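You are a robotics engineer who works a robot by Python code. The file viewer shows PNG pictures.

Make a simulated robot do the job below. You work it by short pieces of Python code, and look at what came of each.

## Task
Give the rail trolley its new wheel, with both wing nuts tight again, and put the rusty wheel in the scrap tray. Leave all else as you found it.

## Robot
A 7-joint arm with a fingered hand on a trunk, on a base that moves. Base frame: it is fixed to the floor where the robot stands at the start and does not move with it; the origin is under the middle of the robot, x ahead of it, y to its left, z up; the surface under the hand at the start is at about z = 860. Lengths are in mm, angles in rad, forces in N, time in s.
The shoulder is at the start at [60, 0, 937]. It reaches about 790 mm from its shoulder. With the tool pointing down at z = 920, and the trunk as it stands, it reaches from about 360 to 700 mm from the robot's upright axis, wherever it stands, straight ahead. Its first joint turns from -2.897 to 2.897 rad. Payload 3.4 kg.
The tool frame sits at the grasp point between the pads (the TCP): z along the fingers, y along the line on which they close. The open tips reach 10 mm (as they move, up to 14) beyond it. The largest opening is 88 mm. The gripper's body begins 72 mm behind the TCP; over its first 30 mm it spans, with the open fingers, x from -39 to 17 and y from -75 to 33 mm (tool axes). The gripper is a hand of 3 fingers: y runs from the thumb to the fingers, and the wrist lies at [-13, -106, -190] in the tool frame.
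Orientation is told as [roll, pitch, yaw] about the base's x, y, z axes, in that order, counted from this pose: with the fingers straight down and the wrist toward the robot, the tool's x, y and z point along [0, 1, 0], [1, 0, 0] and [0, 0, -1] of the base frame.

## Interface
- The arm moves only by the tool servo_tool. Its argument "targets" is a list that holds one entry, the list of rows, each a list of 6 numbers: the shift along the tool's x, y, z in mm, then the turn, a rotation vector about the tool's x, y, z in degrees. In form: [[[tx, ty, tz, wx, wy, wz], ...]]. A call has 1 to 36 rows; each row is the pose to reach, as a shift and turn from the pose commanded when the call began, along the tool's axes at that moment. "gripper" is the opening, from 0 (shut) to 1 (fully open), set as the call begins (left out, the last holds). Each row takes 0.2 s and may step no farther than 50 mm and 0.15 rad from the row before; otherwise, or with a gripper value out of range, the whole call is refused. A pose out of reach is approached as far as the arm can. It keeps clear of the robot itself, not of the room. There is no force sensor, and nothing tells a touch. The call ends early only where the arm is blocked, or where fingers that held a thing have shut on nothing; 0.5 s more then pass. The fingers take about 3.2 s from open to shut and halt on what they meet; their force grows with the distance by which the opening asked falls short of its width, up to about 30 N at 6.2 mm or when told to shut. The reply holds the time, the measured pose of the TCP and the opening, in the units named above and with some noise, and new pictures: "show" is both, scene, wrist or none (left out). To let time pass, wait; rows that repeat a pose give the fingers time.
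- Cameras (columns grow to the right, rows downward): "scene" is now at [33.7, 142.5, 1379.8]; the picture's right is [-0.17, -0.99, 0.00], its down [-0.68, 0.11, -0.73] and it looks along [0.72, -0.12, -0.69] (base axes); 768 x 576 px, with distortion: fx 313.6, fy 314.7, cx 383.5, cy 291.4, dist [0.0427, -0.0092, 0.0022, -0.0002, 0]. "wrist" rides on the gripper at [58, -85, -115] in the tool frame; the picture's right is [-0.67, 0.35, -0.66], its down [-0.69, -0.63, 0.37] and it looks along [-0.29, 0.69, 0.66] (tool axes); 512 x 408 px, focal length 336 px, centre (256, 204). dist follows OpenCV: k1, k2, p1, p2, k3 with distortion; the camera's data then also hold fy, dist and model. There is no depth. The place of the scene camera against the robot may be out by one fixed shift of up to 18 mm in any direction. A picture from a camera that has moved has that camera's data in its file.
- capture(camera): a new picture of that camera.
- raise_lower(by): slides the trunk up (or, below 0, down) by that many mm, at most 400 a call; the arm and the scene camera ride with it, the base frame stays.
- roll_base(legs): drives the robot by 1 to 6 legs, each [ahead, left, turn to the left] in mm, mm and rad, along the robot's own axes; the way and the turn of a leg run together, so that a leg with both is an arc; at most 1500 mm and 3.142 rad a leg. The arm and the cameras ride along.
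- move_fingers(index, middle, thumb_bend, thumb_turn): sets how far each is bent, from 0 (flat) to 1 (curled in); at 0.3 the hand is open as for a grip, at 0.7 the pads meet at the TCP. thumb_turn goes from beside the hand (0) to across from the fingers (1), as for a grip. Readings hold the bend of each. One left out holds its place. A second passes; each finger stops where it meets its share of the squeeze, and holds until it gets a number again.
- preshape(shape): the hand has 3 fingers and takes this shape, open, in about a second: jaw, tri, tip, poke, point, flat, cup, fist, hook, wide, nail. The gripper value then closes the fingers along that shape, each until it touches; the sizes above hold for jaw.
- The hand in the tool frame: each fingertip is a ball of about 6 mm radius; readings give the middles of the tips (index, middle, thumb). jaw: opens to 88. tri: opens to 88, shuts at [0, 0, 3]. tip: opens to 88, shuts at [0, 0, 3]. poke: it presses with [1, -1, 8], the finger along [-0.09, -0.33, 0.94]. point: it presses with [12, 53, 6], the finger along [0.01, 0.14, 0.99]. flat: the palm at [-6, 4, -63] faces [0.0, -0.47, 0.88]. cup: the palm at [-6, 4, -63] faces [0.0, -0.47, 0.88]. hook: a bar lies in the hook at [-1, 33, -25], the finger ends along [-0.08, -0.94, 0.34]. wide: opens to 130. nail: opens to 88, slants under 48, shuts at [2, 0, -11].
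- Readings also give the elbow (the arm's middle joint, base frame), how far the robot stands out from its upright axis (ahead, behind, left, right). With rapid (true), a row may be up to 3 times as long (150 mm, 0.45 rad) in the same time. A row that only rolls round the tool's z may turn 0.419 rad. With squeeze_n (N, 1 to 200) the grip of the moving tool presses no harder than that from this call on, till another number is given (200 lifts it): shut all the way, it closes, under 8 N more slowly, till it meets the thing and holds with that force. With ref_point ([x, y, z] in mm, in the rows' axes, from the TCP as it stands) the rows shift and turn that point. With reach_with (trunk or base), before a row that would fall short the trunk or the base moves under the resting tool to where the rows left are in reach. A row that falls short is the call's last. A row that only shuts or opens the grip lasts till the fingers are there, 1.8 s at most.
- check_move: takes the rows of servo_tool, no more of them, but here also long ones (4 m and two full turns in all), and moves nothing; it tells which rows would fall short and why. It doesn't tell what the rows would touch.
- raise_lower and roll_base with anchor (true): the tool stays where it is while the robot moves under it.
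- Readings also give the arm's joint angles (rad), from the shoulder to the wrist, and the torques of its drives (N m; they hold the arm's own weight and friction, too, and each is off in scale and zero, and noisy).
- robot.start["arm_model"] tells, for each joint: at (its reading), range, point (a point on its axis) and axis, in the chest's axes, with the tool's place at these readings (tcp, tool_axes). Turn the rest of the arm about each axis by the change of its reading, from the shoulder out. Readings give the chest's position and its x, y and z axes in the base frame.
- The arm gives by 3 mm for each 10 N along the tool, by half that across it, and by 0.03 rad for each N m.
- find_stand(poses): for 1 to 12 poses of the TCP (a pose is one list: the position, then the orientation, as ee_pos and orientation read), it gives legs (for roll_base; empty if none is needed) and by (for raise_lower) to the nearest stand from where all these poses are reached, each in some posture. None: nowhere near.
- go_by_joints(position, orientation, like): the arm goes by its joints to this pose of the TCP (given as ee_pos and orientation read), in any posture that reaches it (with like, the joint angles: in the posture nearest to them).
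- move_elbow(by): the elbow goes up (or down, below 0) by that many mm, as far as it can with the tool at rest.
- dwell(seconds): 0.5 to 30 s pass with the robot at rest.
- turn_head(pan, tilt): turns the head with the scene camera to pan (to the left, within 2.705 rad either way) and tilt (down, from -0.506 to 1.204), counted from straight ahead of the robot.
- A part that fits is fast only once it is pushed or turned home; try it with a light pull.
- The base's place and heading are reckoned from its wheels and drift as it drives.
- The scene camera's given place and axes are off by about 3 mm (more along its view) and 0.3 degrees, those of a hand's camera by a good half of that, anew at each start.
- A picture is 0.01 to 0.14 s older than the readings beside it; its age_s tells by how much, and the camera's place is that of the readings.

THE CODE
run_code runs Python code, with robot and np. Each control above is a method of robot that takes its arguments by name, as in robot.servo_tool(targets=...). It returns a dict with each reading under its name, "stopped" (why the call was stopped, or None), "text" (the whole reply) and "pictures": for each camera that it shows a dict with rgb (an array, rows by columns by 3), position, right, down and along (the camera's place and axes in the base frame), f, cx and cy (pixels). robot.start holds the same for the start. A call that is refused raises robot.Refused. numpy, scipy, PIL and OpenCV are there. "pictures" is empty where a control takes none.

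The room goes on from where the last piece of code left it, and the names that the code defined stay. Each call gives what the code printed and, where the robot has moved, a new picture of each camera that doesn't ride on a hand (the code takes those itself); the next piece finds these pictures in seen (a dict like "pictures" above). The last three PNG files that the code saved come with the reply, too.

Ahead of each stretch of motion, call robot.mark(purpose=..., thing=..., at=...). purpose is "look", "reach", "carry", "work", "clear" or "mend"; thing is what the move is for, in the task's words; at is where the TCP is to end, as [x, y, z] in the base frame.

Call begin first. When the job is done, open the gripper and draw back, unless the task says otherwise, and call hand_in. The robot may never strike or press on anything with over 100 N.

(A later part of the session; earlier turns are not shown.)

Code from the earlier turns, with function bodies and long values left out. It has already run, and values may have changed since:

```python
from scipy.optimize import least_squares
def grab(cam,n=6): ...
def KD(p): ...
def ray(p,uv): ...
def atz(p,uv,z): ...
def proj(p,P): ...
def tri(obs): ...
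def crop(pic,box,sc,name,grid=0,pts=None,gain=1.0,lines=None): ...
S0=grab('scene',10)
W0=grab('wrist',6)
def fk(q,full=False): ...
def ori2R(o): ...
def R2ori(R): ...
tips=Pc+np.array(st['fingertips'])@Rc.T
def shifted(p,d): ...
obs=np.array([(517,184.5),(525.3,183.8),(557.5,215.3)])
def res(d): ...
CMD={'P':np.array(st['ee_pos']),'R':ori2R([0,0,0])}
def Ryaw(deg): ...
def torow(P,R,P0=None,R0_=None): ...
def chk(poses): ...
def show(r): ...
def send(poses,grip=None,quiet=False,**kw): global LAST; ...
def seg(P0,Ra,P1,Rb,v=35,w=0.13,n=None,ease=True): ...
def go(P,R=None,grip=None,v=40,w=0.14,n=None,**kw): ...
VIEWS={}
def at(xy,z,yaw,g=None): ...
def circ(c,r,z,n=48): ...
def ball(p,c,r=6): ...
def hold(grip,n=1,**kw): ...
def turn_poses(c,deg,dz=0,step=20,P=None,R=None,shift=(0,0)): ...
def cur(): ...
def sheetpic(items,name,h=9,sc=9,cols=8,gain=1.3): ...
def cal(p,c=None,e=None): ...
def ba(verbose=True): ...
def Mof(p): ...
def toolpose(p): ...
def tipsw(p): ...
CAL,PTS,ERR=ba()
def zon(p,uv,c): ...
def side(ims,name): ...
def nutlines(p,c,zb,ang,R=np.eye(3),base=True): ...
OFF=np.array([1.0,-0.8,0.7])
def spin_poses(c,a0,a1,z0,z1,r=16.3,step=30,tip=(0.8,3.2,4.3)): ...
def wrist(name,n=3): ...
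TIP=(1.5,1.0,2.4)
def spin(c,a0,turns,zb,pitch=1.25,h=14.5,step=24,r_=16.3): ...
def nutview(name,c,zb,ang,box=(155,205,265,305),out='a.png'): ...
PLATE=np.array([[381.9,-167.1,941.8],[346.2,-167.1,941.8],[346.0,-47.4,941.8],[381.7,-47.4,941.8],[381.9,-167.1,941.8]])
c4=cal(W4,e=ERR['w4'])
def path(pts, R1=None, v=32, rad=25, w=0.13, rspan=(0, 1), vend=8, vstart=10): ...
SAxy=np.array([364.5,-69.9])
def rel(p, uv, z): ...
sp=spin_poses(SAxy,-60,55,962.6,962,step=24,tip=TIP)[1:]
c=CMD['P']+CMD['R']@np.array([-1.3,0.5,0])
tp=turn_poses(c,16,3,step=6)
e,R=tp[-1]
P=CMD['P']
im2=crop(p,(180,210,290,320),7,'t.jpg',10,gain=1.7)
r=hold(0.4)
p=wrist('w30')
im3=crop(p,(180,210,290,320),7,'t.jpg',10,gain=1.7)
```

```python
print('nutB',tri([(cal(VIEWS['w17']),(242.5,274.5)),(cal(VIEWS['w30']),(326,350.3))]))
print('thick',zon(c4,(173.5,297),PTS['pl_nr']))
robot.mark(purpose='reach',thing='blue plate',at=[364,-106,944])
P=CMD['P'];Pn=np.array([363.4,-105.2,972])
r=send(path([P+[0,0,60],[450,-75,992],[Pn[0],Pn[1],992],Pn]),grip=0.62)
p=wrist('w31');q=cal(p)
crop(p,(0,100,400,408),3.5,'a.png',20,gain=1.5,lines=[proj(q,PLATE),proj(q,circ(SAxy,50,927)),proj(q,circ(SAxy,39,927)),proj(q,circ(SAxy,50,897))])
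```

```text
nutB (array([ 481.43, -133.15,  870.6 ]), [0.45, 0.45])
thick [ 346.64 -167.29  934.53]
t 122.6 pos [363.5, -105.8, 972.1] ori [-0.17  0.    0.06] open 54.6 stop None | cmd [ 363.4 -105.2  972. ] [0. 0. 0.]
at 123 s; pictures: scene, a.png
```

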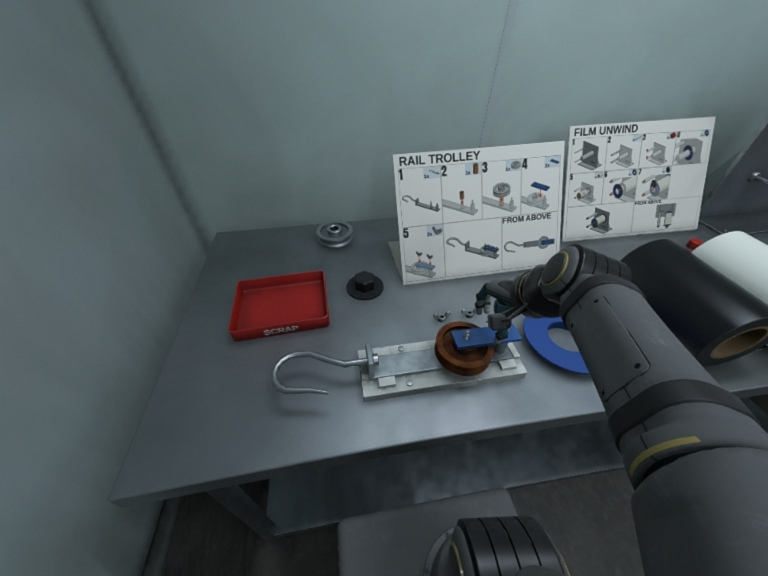

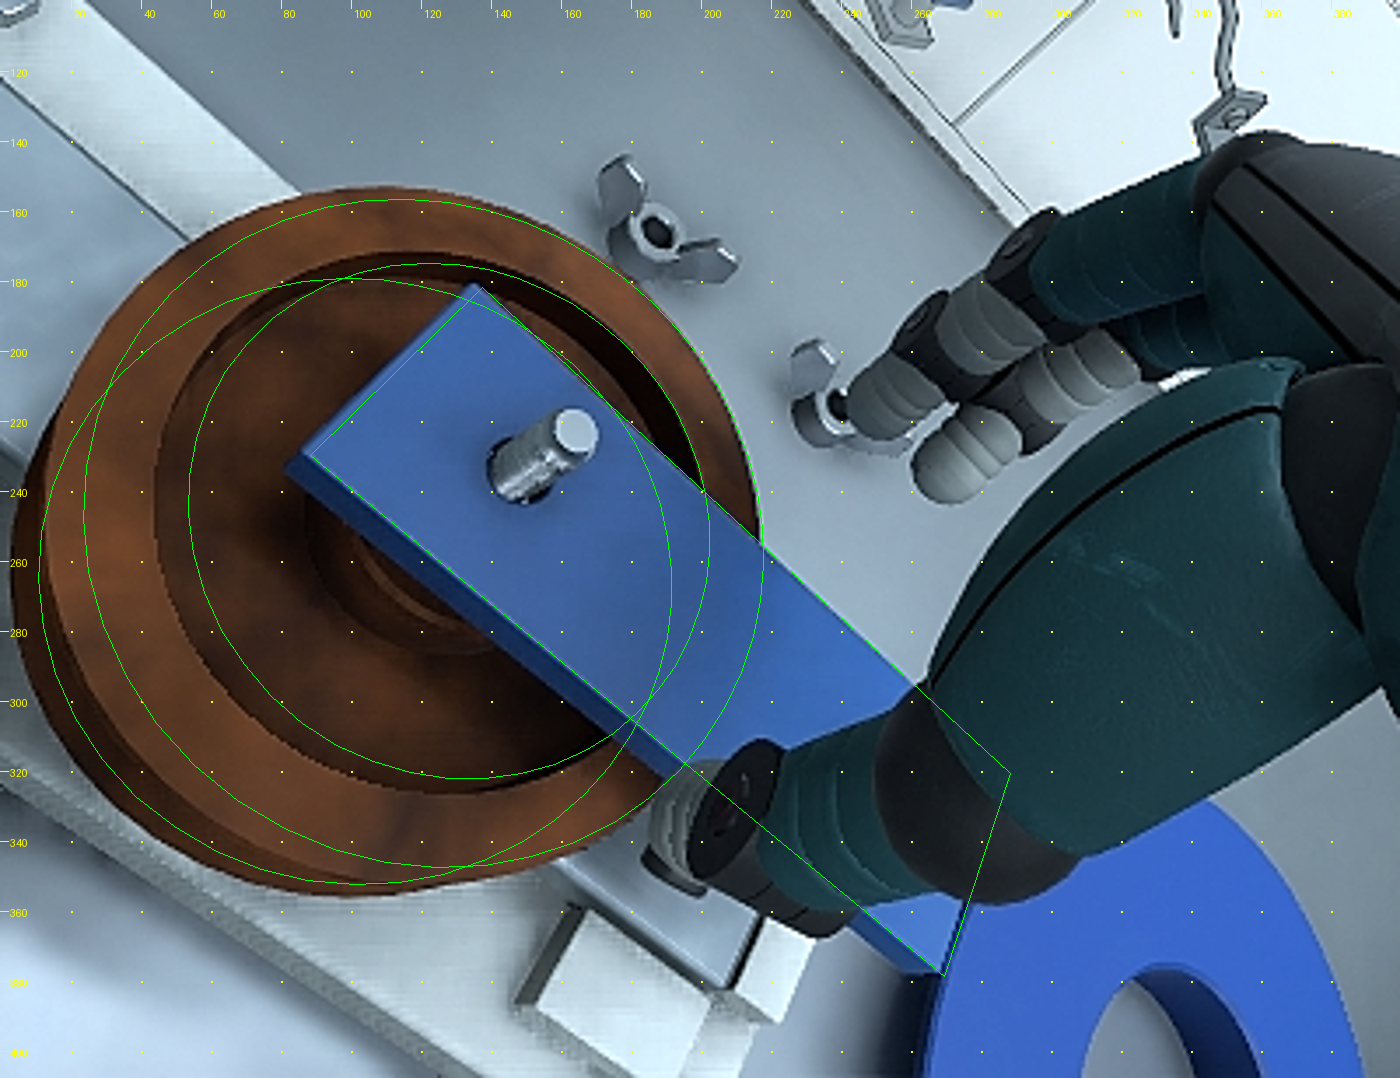

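```python
r=go([363.6,-105.4,943.0],n=4)
r=hold(0.0,squeeze_n=18);print(r['fingertips'],r['joint torques'])
GRIPP=cur()
p=wrist('w32');q=cal(p)
crop(p,(50,120,350,408),4,'a.png',20,gain=1.5,lines=[proj(q,PLATE)])
```

```text
t 123.8 pos [365.2, -106.3, 942.9] ori [-0.17  0.    0.06] open 54.6 stop None | cmd [ 363.6 -105.4  943. ] [0. 0. 0.]
t 125.7 pos [365.5, -106.0, 942.7] ori [-0.17  0.    0.06] open 27.9 stop None | cmd [ 363.6 -105.4  943. ] [0. 0. 0.]
[[3.8, 20.4, 3.9], [-10.8, 20.9, 3.7], [-0.4, -22.7, 3.0]] [-0.18, -1.75, 0.35, -5.41, 0.11, -0.3, 0.04]
at 126 s; pictures: scene, a.png
```

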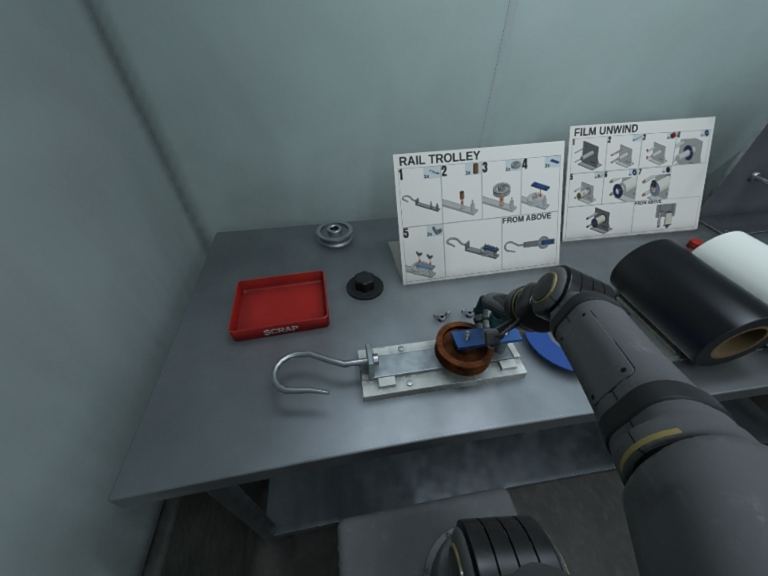

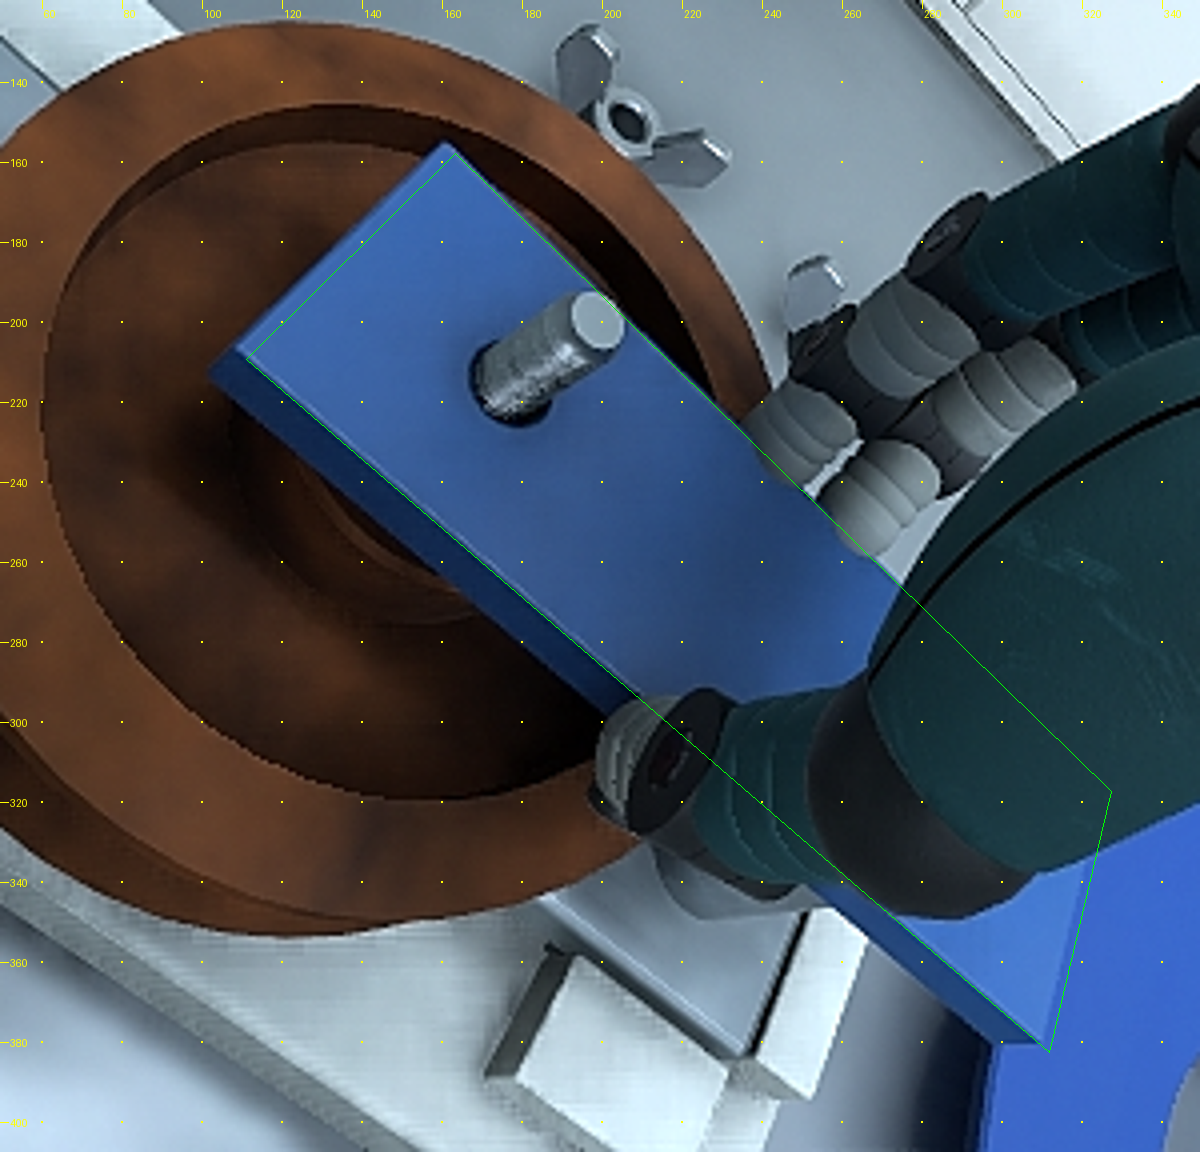

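```python
robot.mark(purpose='carry',thing='blue plate',at=[478,45,870])
P,R=cur()
r=send([(P+[0,0,d],R) for d in (1.5,4,7,11,15,20,26,32)]);print(r['fingertips'],r['joint torques'])
p=wrist('w33');q=cal(p)
crop(p,(50,120,350,408),4,'a.png',20,gain=1.5,lines=[proj(q,PLATE+[0,0,32])])
```

```text
t 127.8 pos [365.9, -106.4, 974.7] ori [-0.17  0.    0.06] open 27.3 stop None | cmd [ 363.6 -105.4  975. ] [0. 0. 0.]
[[3.8, 20.4, 3.9], [-9.6, 19.9, 3.0], [-0.4, -22.7, 3.0]] [0.15, -2.97, 0.97, -6.46, 0.25, -0.45, 0.13]
at 128 s; pictures: scene, a.png
```

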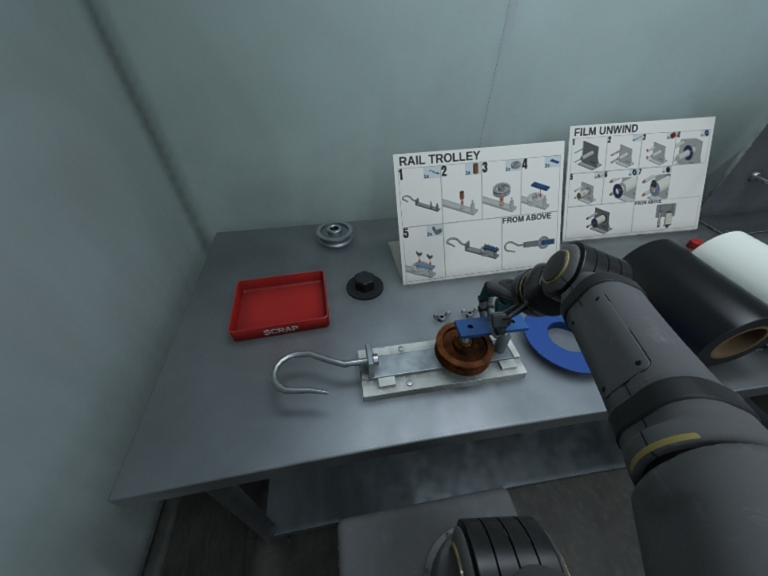

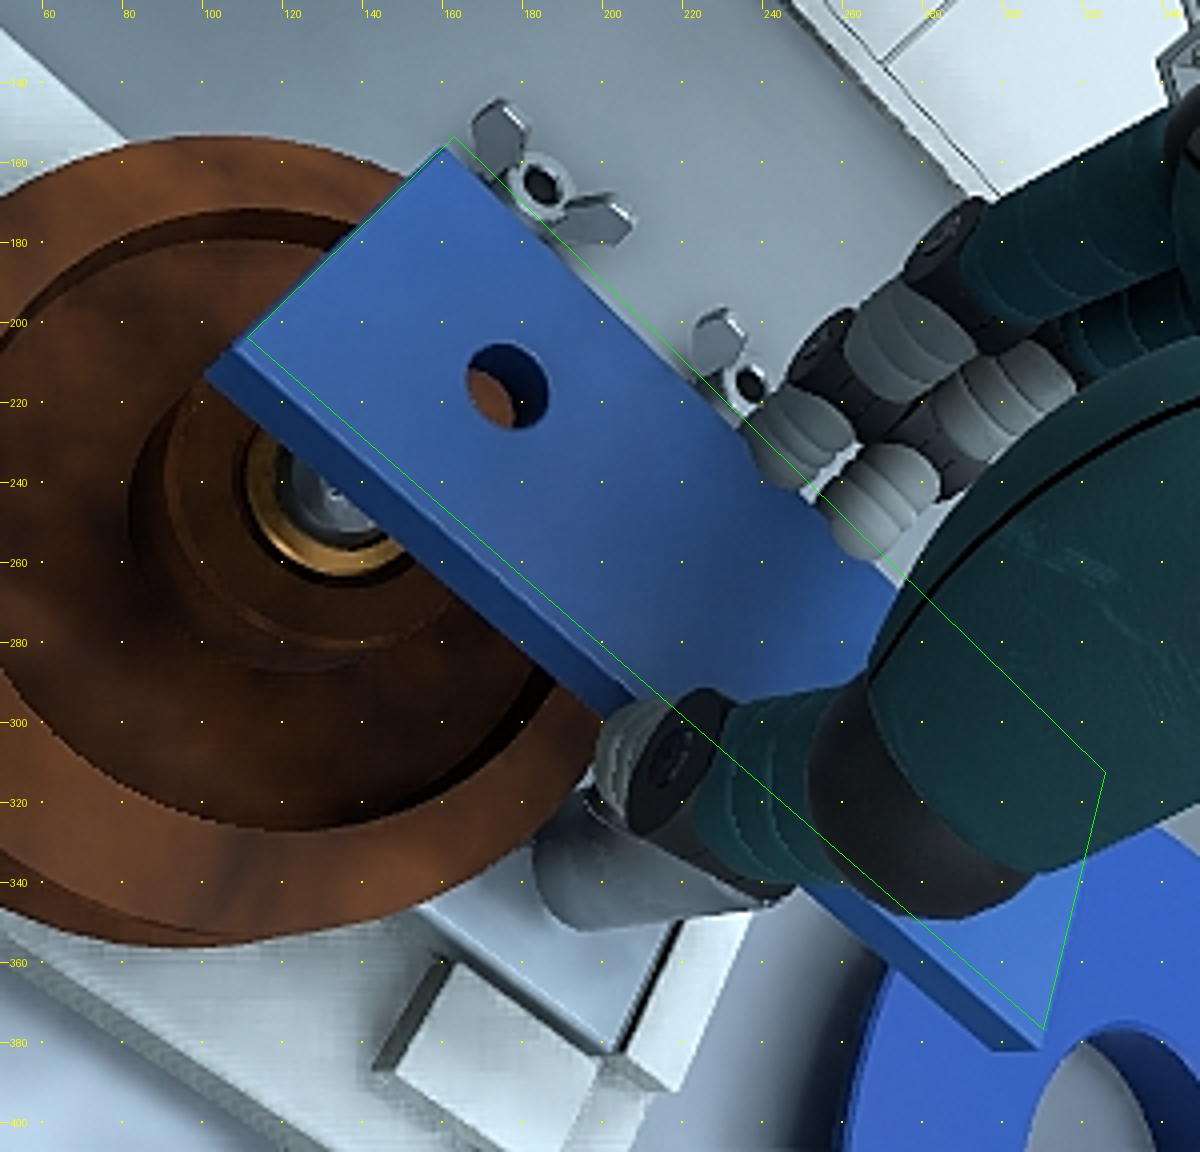

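```python
P=CMD['P']
r=send(path([[450,10,978],[478,45,940],[478,45,870.6]],vstart=8,vend=3,v=30));print(r['fingertips'],r['joint torques'])
p=wrist('w34');im2=crop(p,(80,130,340,400),3,'t.jpg',20,gain=1.5)
robot.mark(purpose='clear',thing='blue plate',at=[478,45,930])
r=hold(0.56);print(r['fingertips'],r['joint torques'])
p=wrist('w35');im3=crop(p,(80,130,340,400),3,'t.jpg',20,gain=1.5);PLACEP=cur()
side([im2,im3],'a.png')
S1=grab('scene',8);crop(S1,(425,305,545,385),10,'b.png',10,gain=1.4)
```

```text
t 130.6 pos [479.5, 44.3, 871.2] ori [-0.17  0.    0.06] open 27.3 stop None | cmd [478.   45.  870.6] [0. 0. 0.]
[[3.8, 20.4, 3.9], [-9.8, 20.9, 3.0], [-0.6, -23.6, 1.3]] [-0.19, -6.28, 0.09, -5.6, -0.11, -0.7, 0.12]
t 131.8 pos [479.6, 43.9, 870.1] ori [-0.17  0.    0.06] open 50.2 stop None | cmd [478.   45.  870.6] [0. 0. 0.]
[[5.1, 31.3, 3.5], [-9.7, 29.9, 4.4], [-0.1, -32.1, 3.3]] [-0.14, -5.58, -0.11, -4.76, -0.03, -0.37, 0.06]
at 132 s; pictures: scene, a.png, b.png
```

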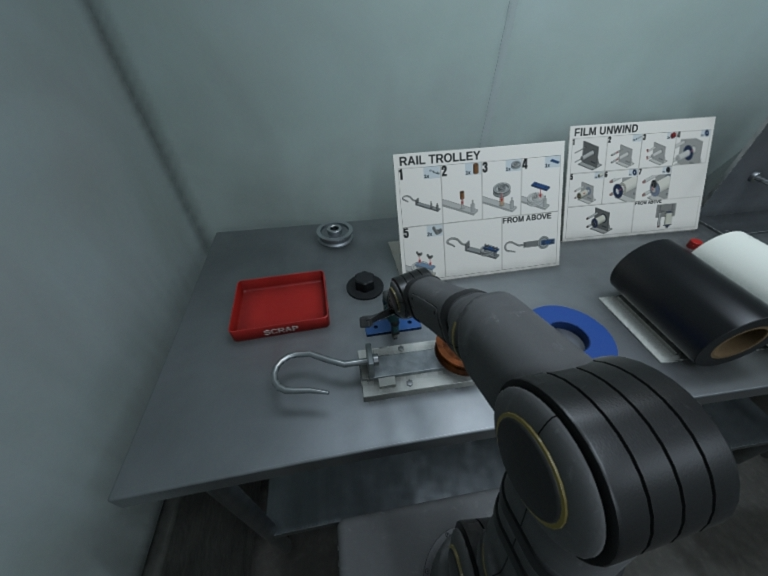

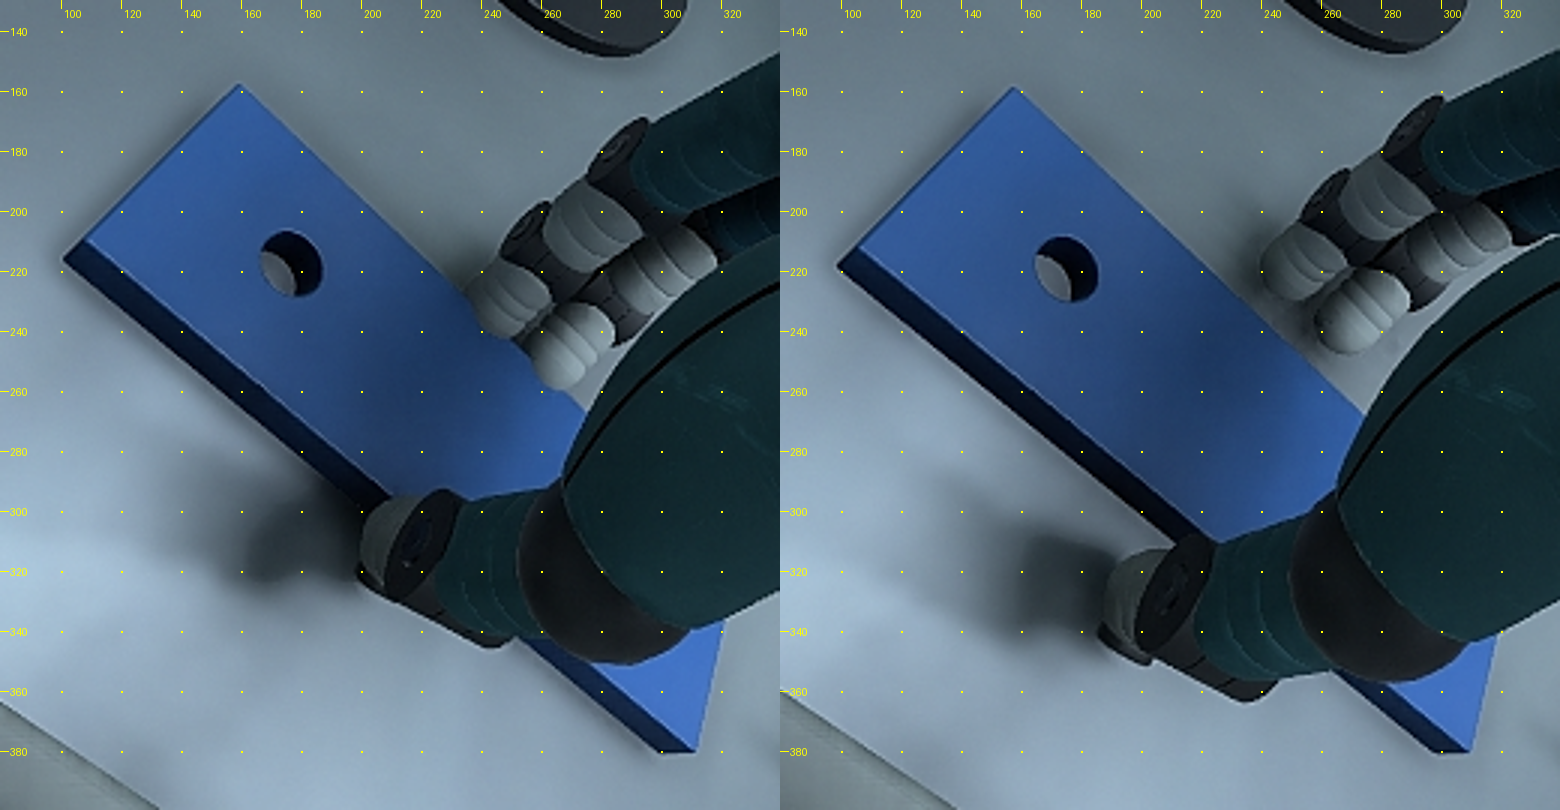

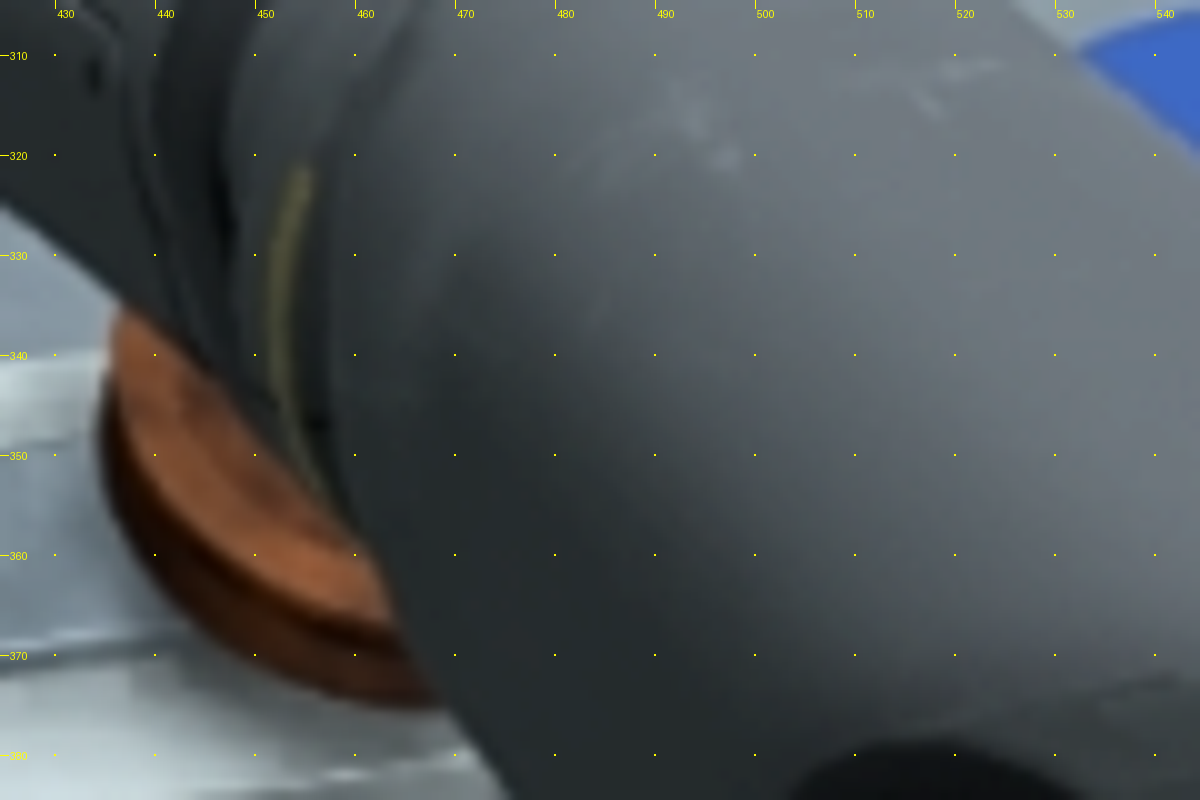

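```python
robot.mark(purpose='reach',thing='rusty wheel',at=[364,-69,928])
P=CMD['P'];Pn=np.array([363.2,-67.8,975])
r=send(path([P+[0,0,55],[450,20,992],[Pn[0],Pn[1],992],Pn]),grip=0.58)
p=wrist('w36');q=cal(p)
crop(p,(50,180,290,408),5,'a.png',10,gain=1.8)
```

```text
t 134.6 pos [364.7, -70.2, 976.3] ori [-0.17 -0.11  0.06] open 52.2 stop None | cmd [363.2 -67.8 975. ] [0. 0. 0.]
at 135 s; pictures: scene, a.png
```

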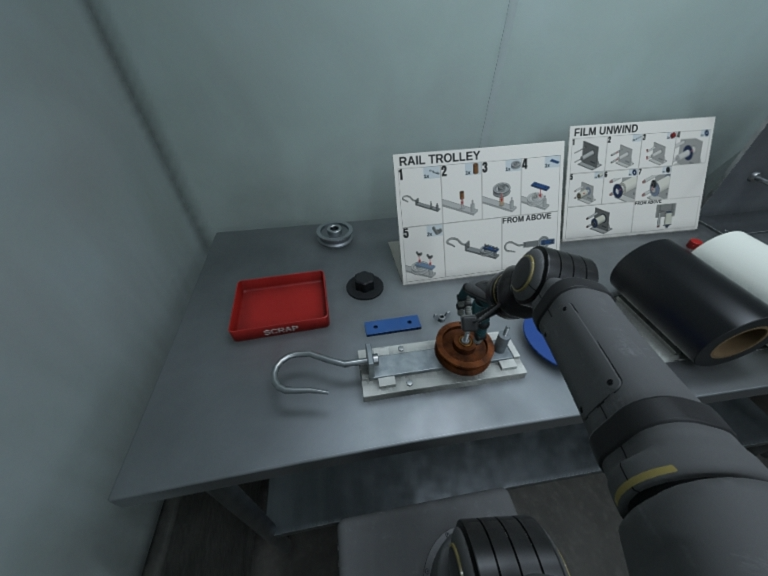

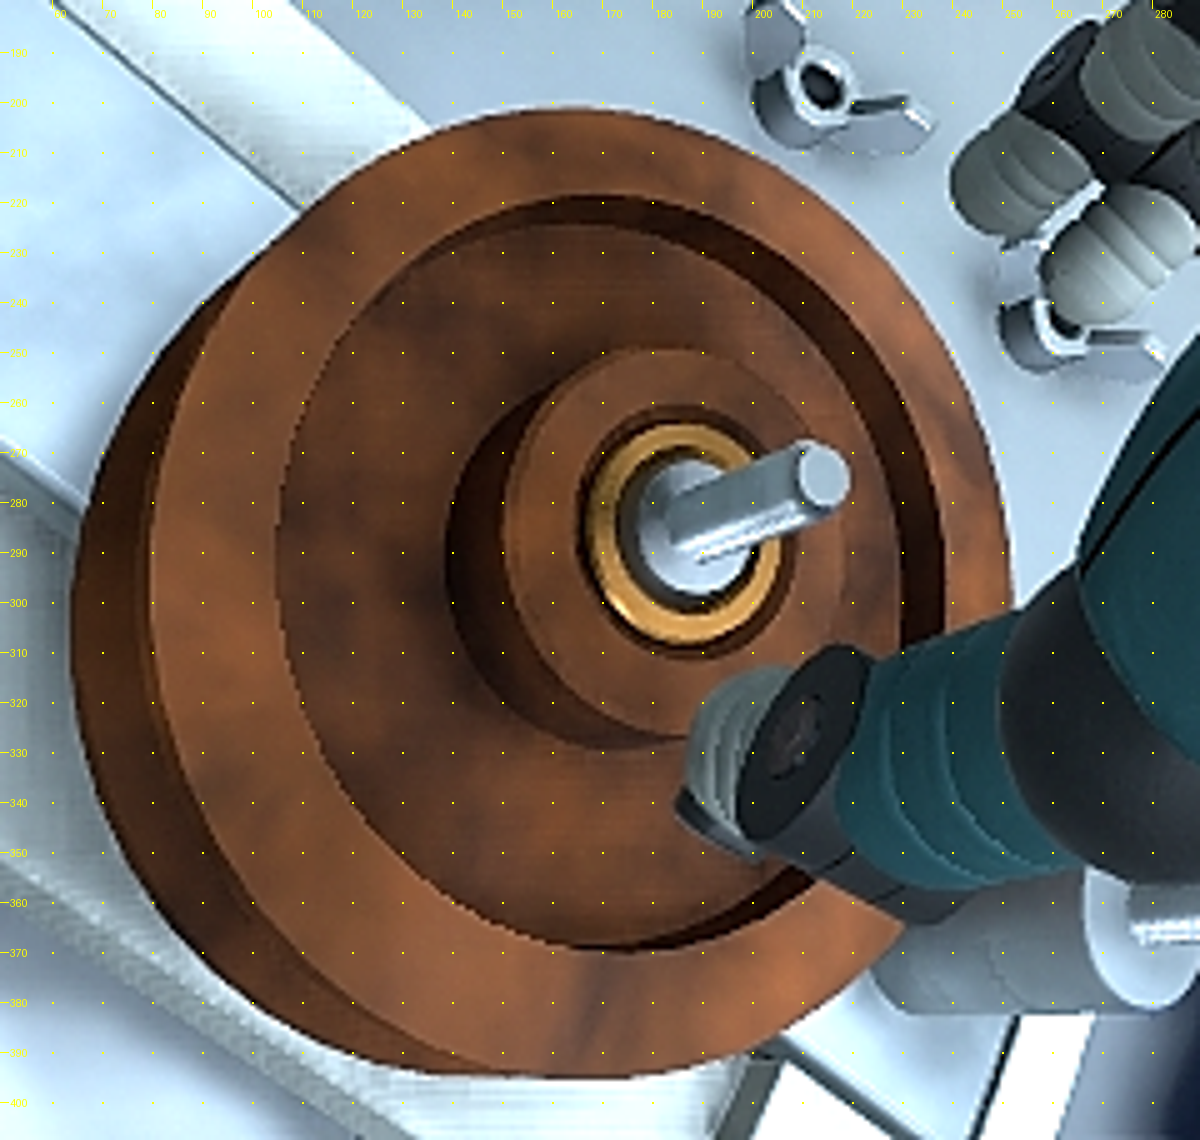

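```python
ax=atz(q,(214.3,275.5),957.7);print(ax,toolpose(p)[0])
def fitrz(q,pts,c,z0=925):
    f=least_squares(lambda x:[np.linalg.norm(atz(q,uv,x[1])[:2]-c[:2])-x[0] for uv in pts],[20,z0]);return f.x,np.abs(f.fun).max()
for n,pts in dict(rim_out=[(165,200.6),(79.5,297),(252,295),(165,395),(110,220),(100,361)],rim_in=[(168,218),(104.5,290),(238.5,297),(173,370)],web=[(165,224),(229.5,297),(175,368),(205,240)],
  hubtop=[(183,248.5),(150,285),(218.5,295),(185,326.5)],hubfoot=[(138.5,291),(172,329.3),(150,262)],bore=[(185,260.5),(164.5,284),(187,311.5),(208.5,290)],bush=[(186,263.8),(167,285),(187,308.5),(205.5,290)],
  axle=[(189,271.7),(177,285),(189,298.3)],low=[(63.5,305),(80,251),(80,360),(110,385.5)]).items(): print(n,fitrz(q,pts,ax))
# the tray and the new wheel from the scene camera, with its offset refitted
SP=[([381.9,-167,941.8],(514,322.7)),([346.4,-167.1,941.8],(522.2,338)),([346,-47.2,941.8],(457,347.3)),([381.7,-47.2,941.8],(451.3,331)),([314.6,-179.2,880],(526.5,372)),([324.3,-162.5,889.2],(516.5,366.3)),([600.6,-7.3,865],(402.5,284))]
f=least_squares(lambda c:np.r_[np.concatenate([proj(cal(S0,c),P)[0]-uv for P,uv in SP])/0.5,(proj(cal(S0,c),tips)-obs).ravel()/1.0,c[:3]/10,c[3:]/0.3],np.zeros(6));SCAL=f.x;print(SCAL,f.fun)
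s=cal(S0,SCAL)
for uv in [(233.5,340.5),(329,325.5)]: print('tray foot',atz(s,uv,861.5))
for uv in [(228,331),(327,315),(322.5,269.5),(237,280)]: print('tray rim',atz(s,uv,892))
print('new',atz(s,(333.8,227.7),903.5),atz(s,(334,230.7),894))
c0=cal(W0)
print([atz(c0,uv,894) for uv in [(132.5,10),(115,22),(90,15),(72,0)]])
```

```text
[364.99 -68.8  957.7 ] [364.48 -68.55 977.23]
rim_out (array([ 52.4, 925.6]), np.float64(0.7561848861110505))
rim_in (array([ 41.14, 925.51]), np.float64(0.5587353104686343))
web (array([ 40.07, 918.05]), np.float64(0.598221326370215))
hubtop (array([ 21.1 , 931.88]), np.float64(0.2810623109946313))
hubfoot (array([ 21.24, 918.33]), np.float64(0.5784110520956673))
bore (array([ 13.68, 932.65]), np.float64(0.3586818279161115))
bush (array([ 12.01, 932.14]), np.float64(0.3070483318867687))
axle (array([  7.25, 934.29]), np.float64(0.3306731765870783))
low (array([ 52.5 , 901.94]), np.float64(0.6214633004319552))
[  7.26 -10.85   1.36  -0.16  -0.05  -0.18] [-2.15  0.41  0.28  0.07  0.48 -0.91 -1.31 -0.17  0.8   0.19  1.4  -0.78 -0.26  1.14  0.46 -0.17  0.76  0.06 -0.02  0.55  0.73 -1.09  0.14 -0.55
 -0.18 -0.59]
tray foot [493.04 372.65 861.5 ]
tray foot [500.63 177.05 861.5 ]
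tray rim [493.33 373.75 892.  ]
tray rim [503.75 177.62 892.  ]
tray rim [657.65 183.35 892.  ]
tray rim [650.81 382.42 892.  ]
new [825.59 145.88 903.5 ] [825.07 146.36 894.  ]
[array([867.63, 106.86, 894.  ]), array([812.02,  99.42, 894.  ]), array([780.43, 121.52, 894.  ]), array([774.61, 149.23, 894.  ])]
at 135 s; pictures: none, as the robot has not moved
```

```python
r=send(path([[363.6,-67.0,955],[363.6,-67.0,928.0]],vend=4),grip=0.56);print(r['fingertips'],r['joint torques'])
r=hold(0.0,squeeze_n=200);print(r['fingertips'],r['joint torques'])
GRIPW=cur()
p=wrist('w37');im1=crop(p,(110,150,330,400),3.5,'t.jpg',20,gain=1.7)
assert 28<r['opening']<45
robot.mark(purpose='carry',thing='rusty wheel',at=[576,279,903])
P,R=cur()
r=send([(P+[0,0,d],R) for d in (1.5,4,8,13,18)]);print(r['fingertips'],r['joint torques'])
p=wrist('w38');im2=crop(p,(110,150,330,400),3.5,'t.jpg',20,gain=1.7)
side([im1,im2],'a.png')
```

```text
t 136.0 pos [365.3, -68.1, 928.6] ori [-0.17  0.    0.06] open 49.9 stop None | cmd [363.6 -67.  928. ] [0. 0. 0.]
[[5.1, 30.2, 3.6], [-9.1, 31.2, 3.8], [-0.7, -30.7, 2.6]] [-0.59, -1.14, 0.23, -4.98, 0.21, -0.4, 0.03]
t 137.4 pos [365.2, -68.2, 928.3] ori [-0.17  0.    0.06] open 31.9 stop None | cmd [363.6 -67.  928. ] [0. 0. 0.]
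[[5.0, 22.2, 3.6], [-9.0, 23.5, 3.1], [0.0, -24.0, 2.0]] [0.23, -1.4, 0.22, -5.54, -0.1, -0.24, 0.04]
t 138.9 pos [365.2, -69.1, 946.0] ori [-0.17  0.    0.11] open 27.3 stop None | cmd [363.6 -67.  946. ] [0. 0. 0.]
[[5.0, 22.2, 3.6], [-9.1, 23.6, 4.1], [-0.6, -22.8, 2.4]] [-0.05, -4.36, 0.87, -9.11, 0.47, -1.1, 0.15]
at 139 s; pictures: scene, a.png
```

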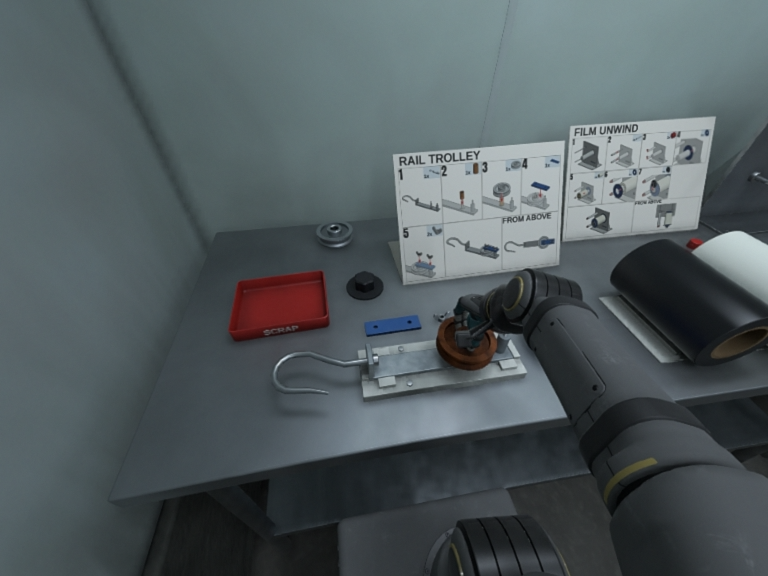

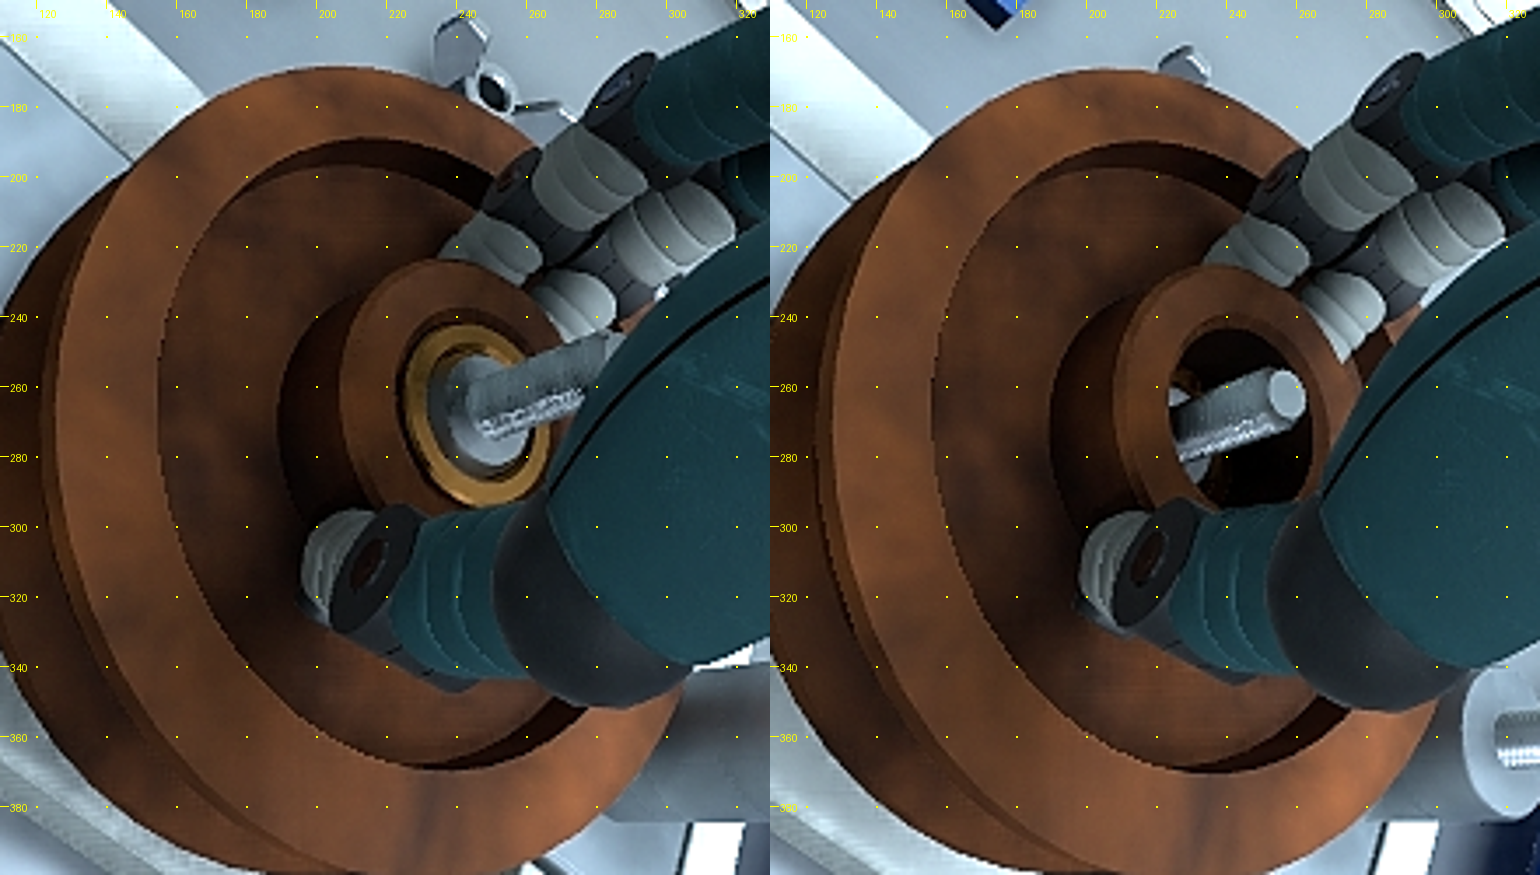

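```python
P,R=cur()
r=send([(P+[0,0,d],R) for d in (5,12,20,30,42,54,62)]);print(r['fingertips'],r['joint torques'])
p=wrist('w39');im1=crop(p,(60,130,340,408),2.8,'t.jpg',20,gain=1.7)
assert r['opening']>22 and r['joint torques'][3]<-7.5
r=send(path([P+[0,0,70],[540,230,1012],[574,281,985],[574,281,945]],22,v=34,rad=40,rspan=(0.05,0.85),vstart=6));print(r['fingertips'],r['joint torques'])
p=wrist('w40');im2=crop(p,(60,130,340,408),2.8,'t.jpg',20,gain=1.7)
side([im1,im2],'a.png');crop(p,(0,0,512,408),2.5,'b.png',20,gain=1.3)
```

```text
t 140.7 pos [366.2, -67.7, 1007.8] ori [-0.06 -0.11  0.11] open 27.3 stop None | cmd [ 363.6  -67.  1008. ] [0. 0. 0.]
[[5.0, 22.2, 3.6], [-9.1, 23.6, 4.1], [-0.6, -22.8, 2.4]] [-0.26, -3.71, 0.85, -9.2, 0.48, -1.12, 0.15]
t 145.2 pos [575.9, 279.1, 944.7] ori [-0.17  0.17 22.  ] open 26.9 stop None | cmd [574. 281. 945.] [ 0.  0. 22.]
[[5.0, 22.2, 3.6], [-9.1, 23.6, 4.1], [0.3, -23.3, 2.2]] [0.27, -16.15, 1.46, -8.63, -0.12, -1.19, 0.08]
at 145 s; pictures: scene, a.png, b.png
```

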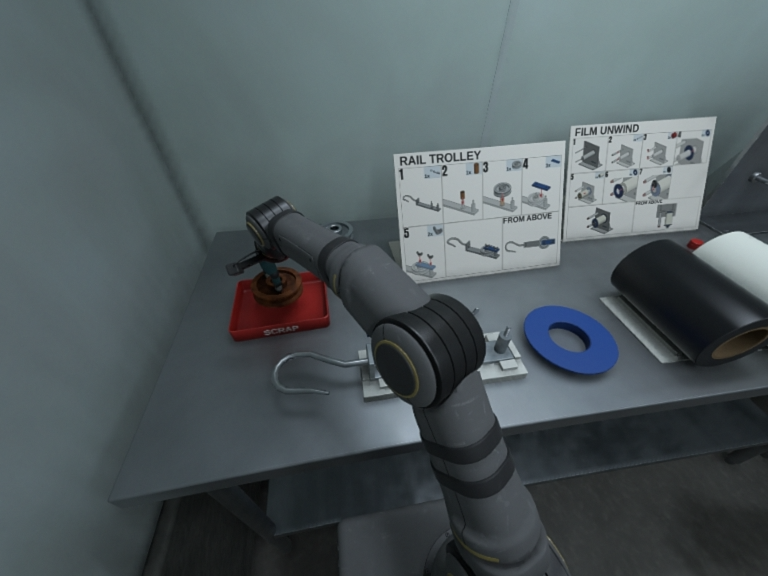

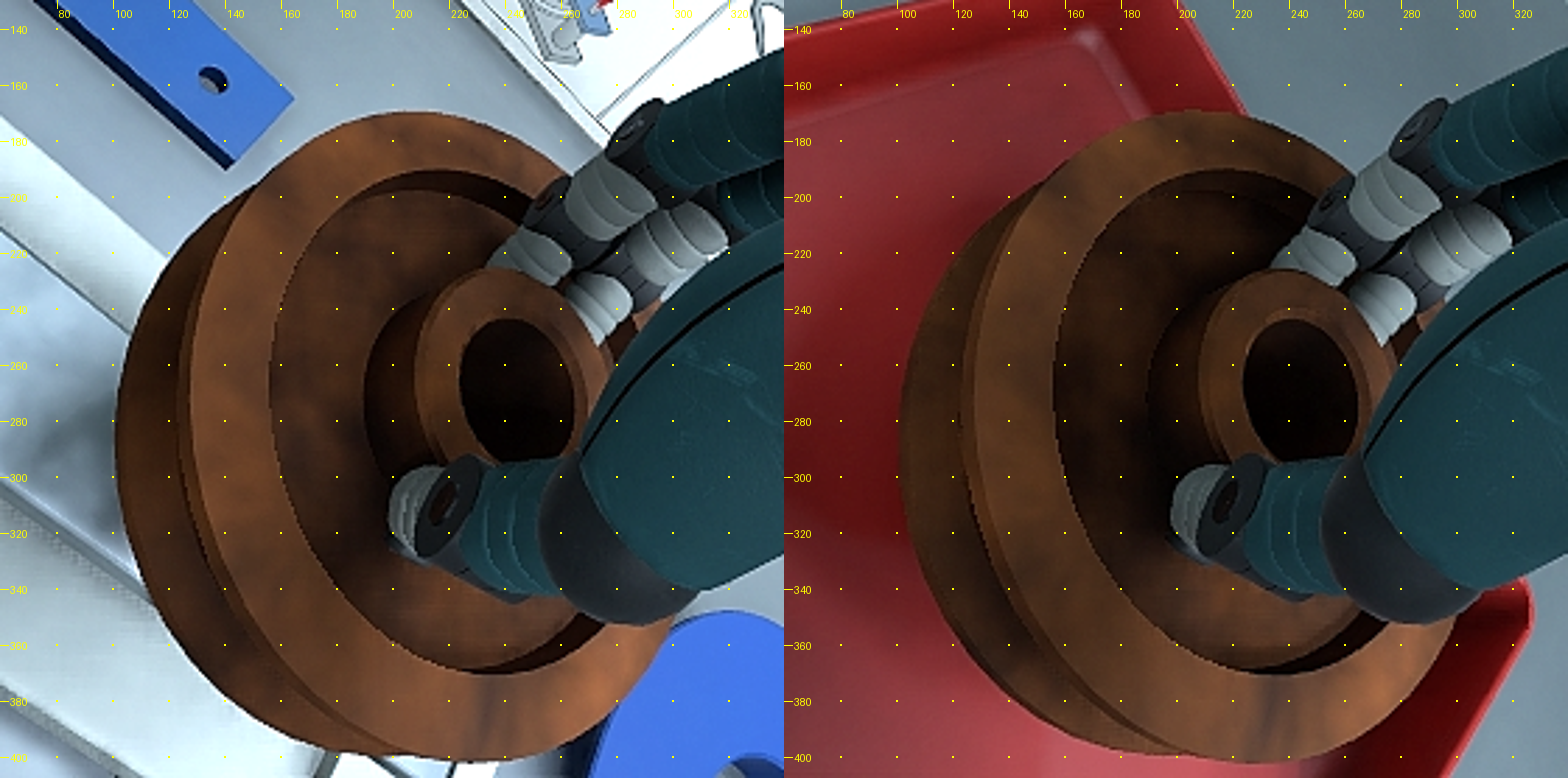

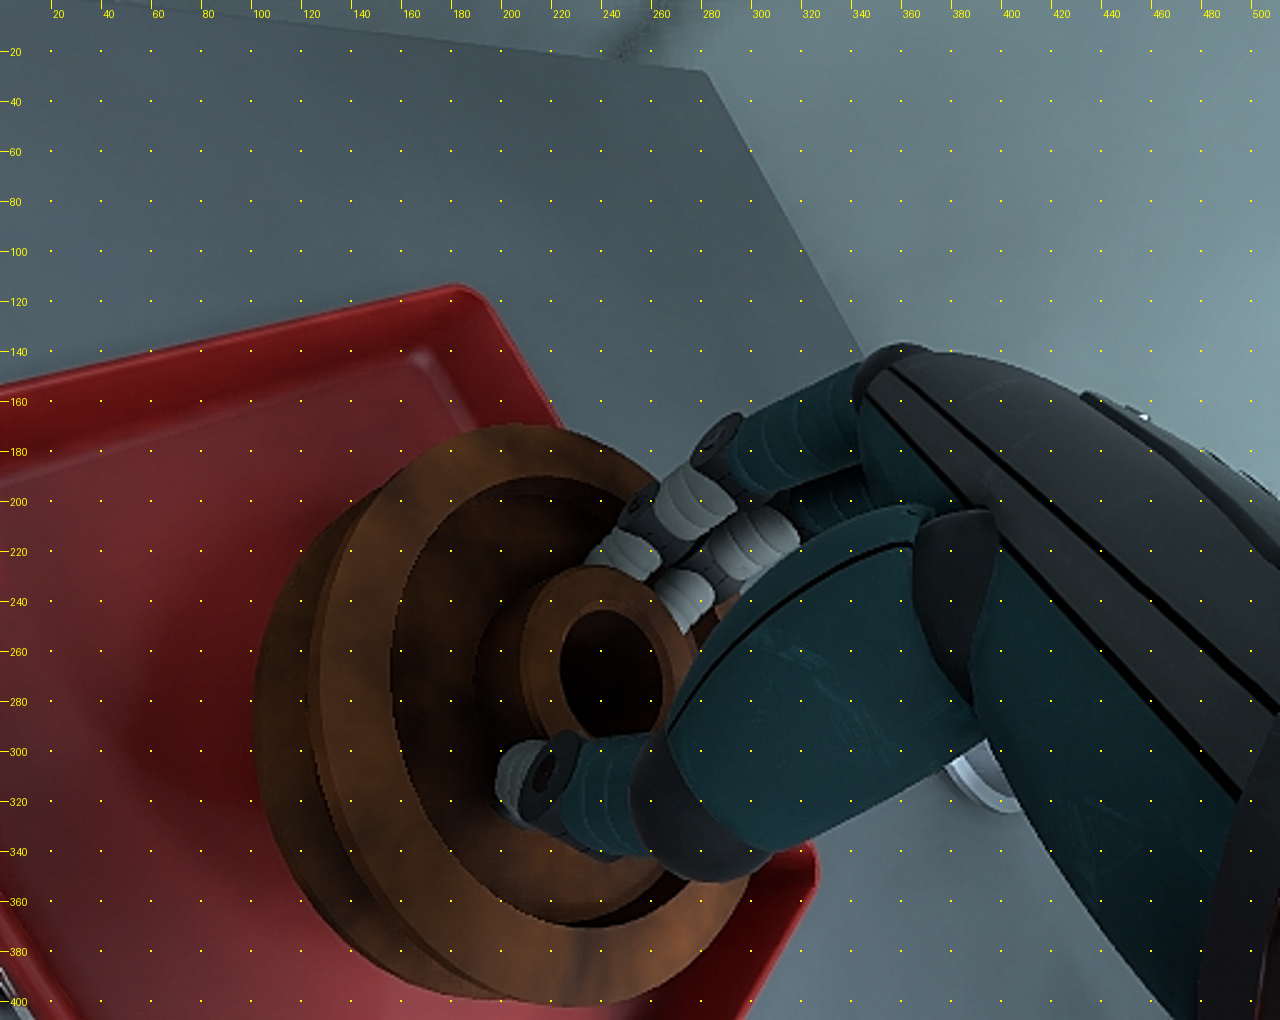

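```python
r=send(path([[574,281,901]],vend=2,vstart=8,v=12));print(r['fingertips'],r['joint torques'])
p=wrist('w41');crop(p,(60,130,340,408),3,'a.png',20,gain=1.7)
```

```text
t 146.7 pos [574.2, 279.6, 902.5] ori [-0.17  0.17 22.  ] open 26.9 stop None | cmd [574. 281. 901.] [ 0.  0. 22.]
[[5.0, 22.2, 3.6], [-9.1, 23.6, 4.1], [0.3, -23.3, 2.2]] [-0.08, -15.25, 1.22, -8.93, -0.19, -1.16, 0.08]
at 147 s; pictures: scene, a.png
```

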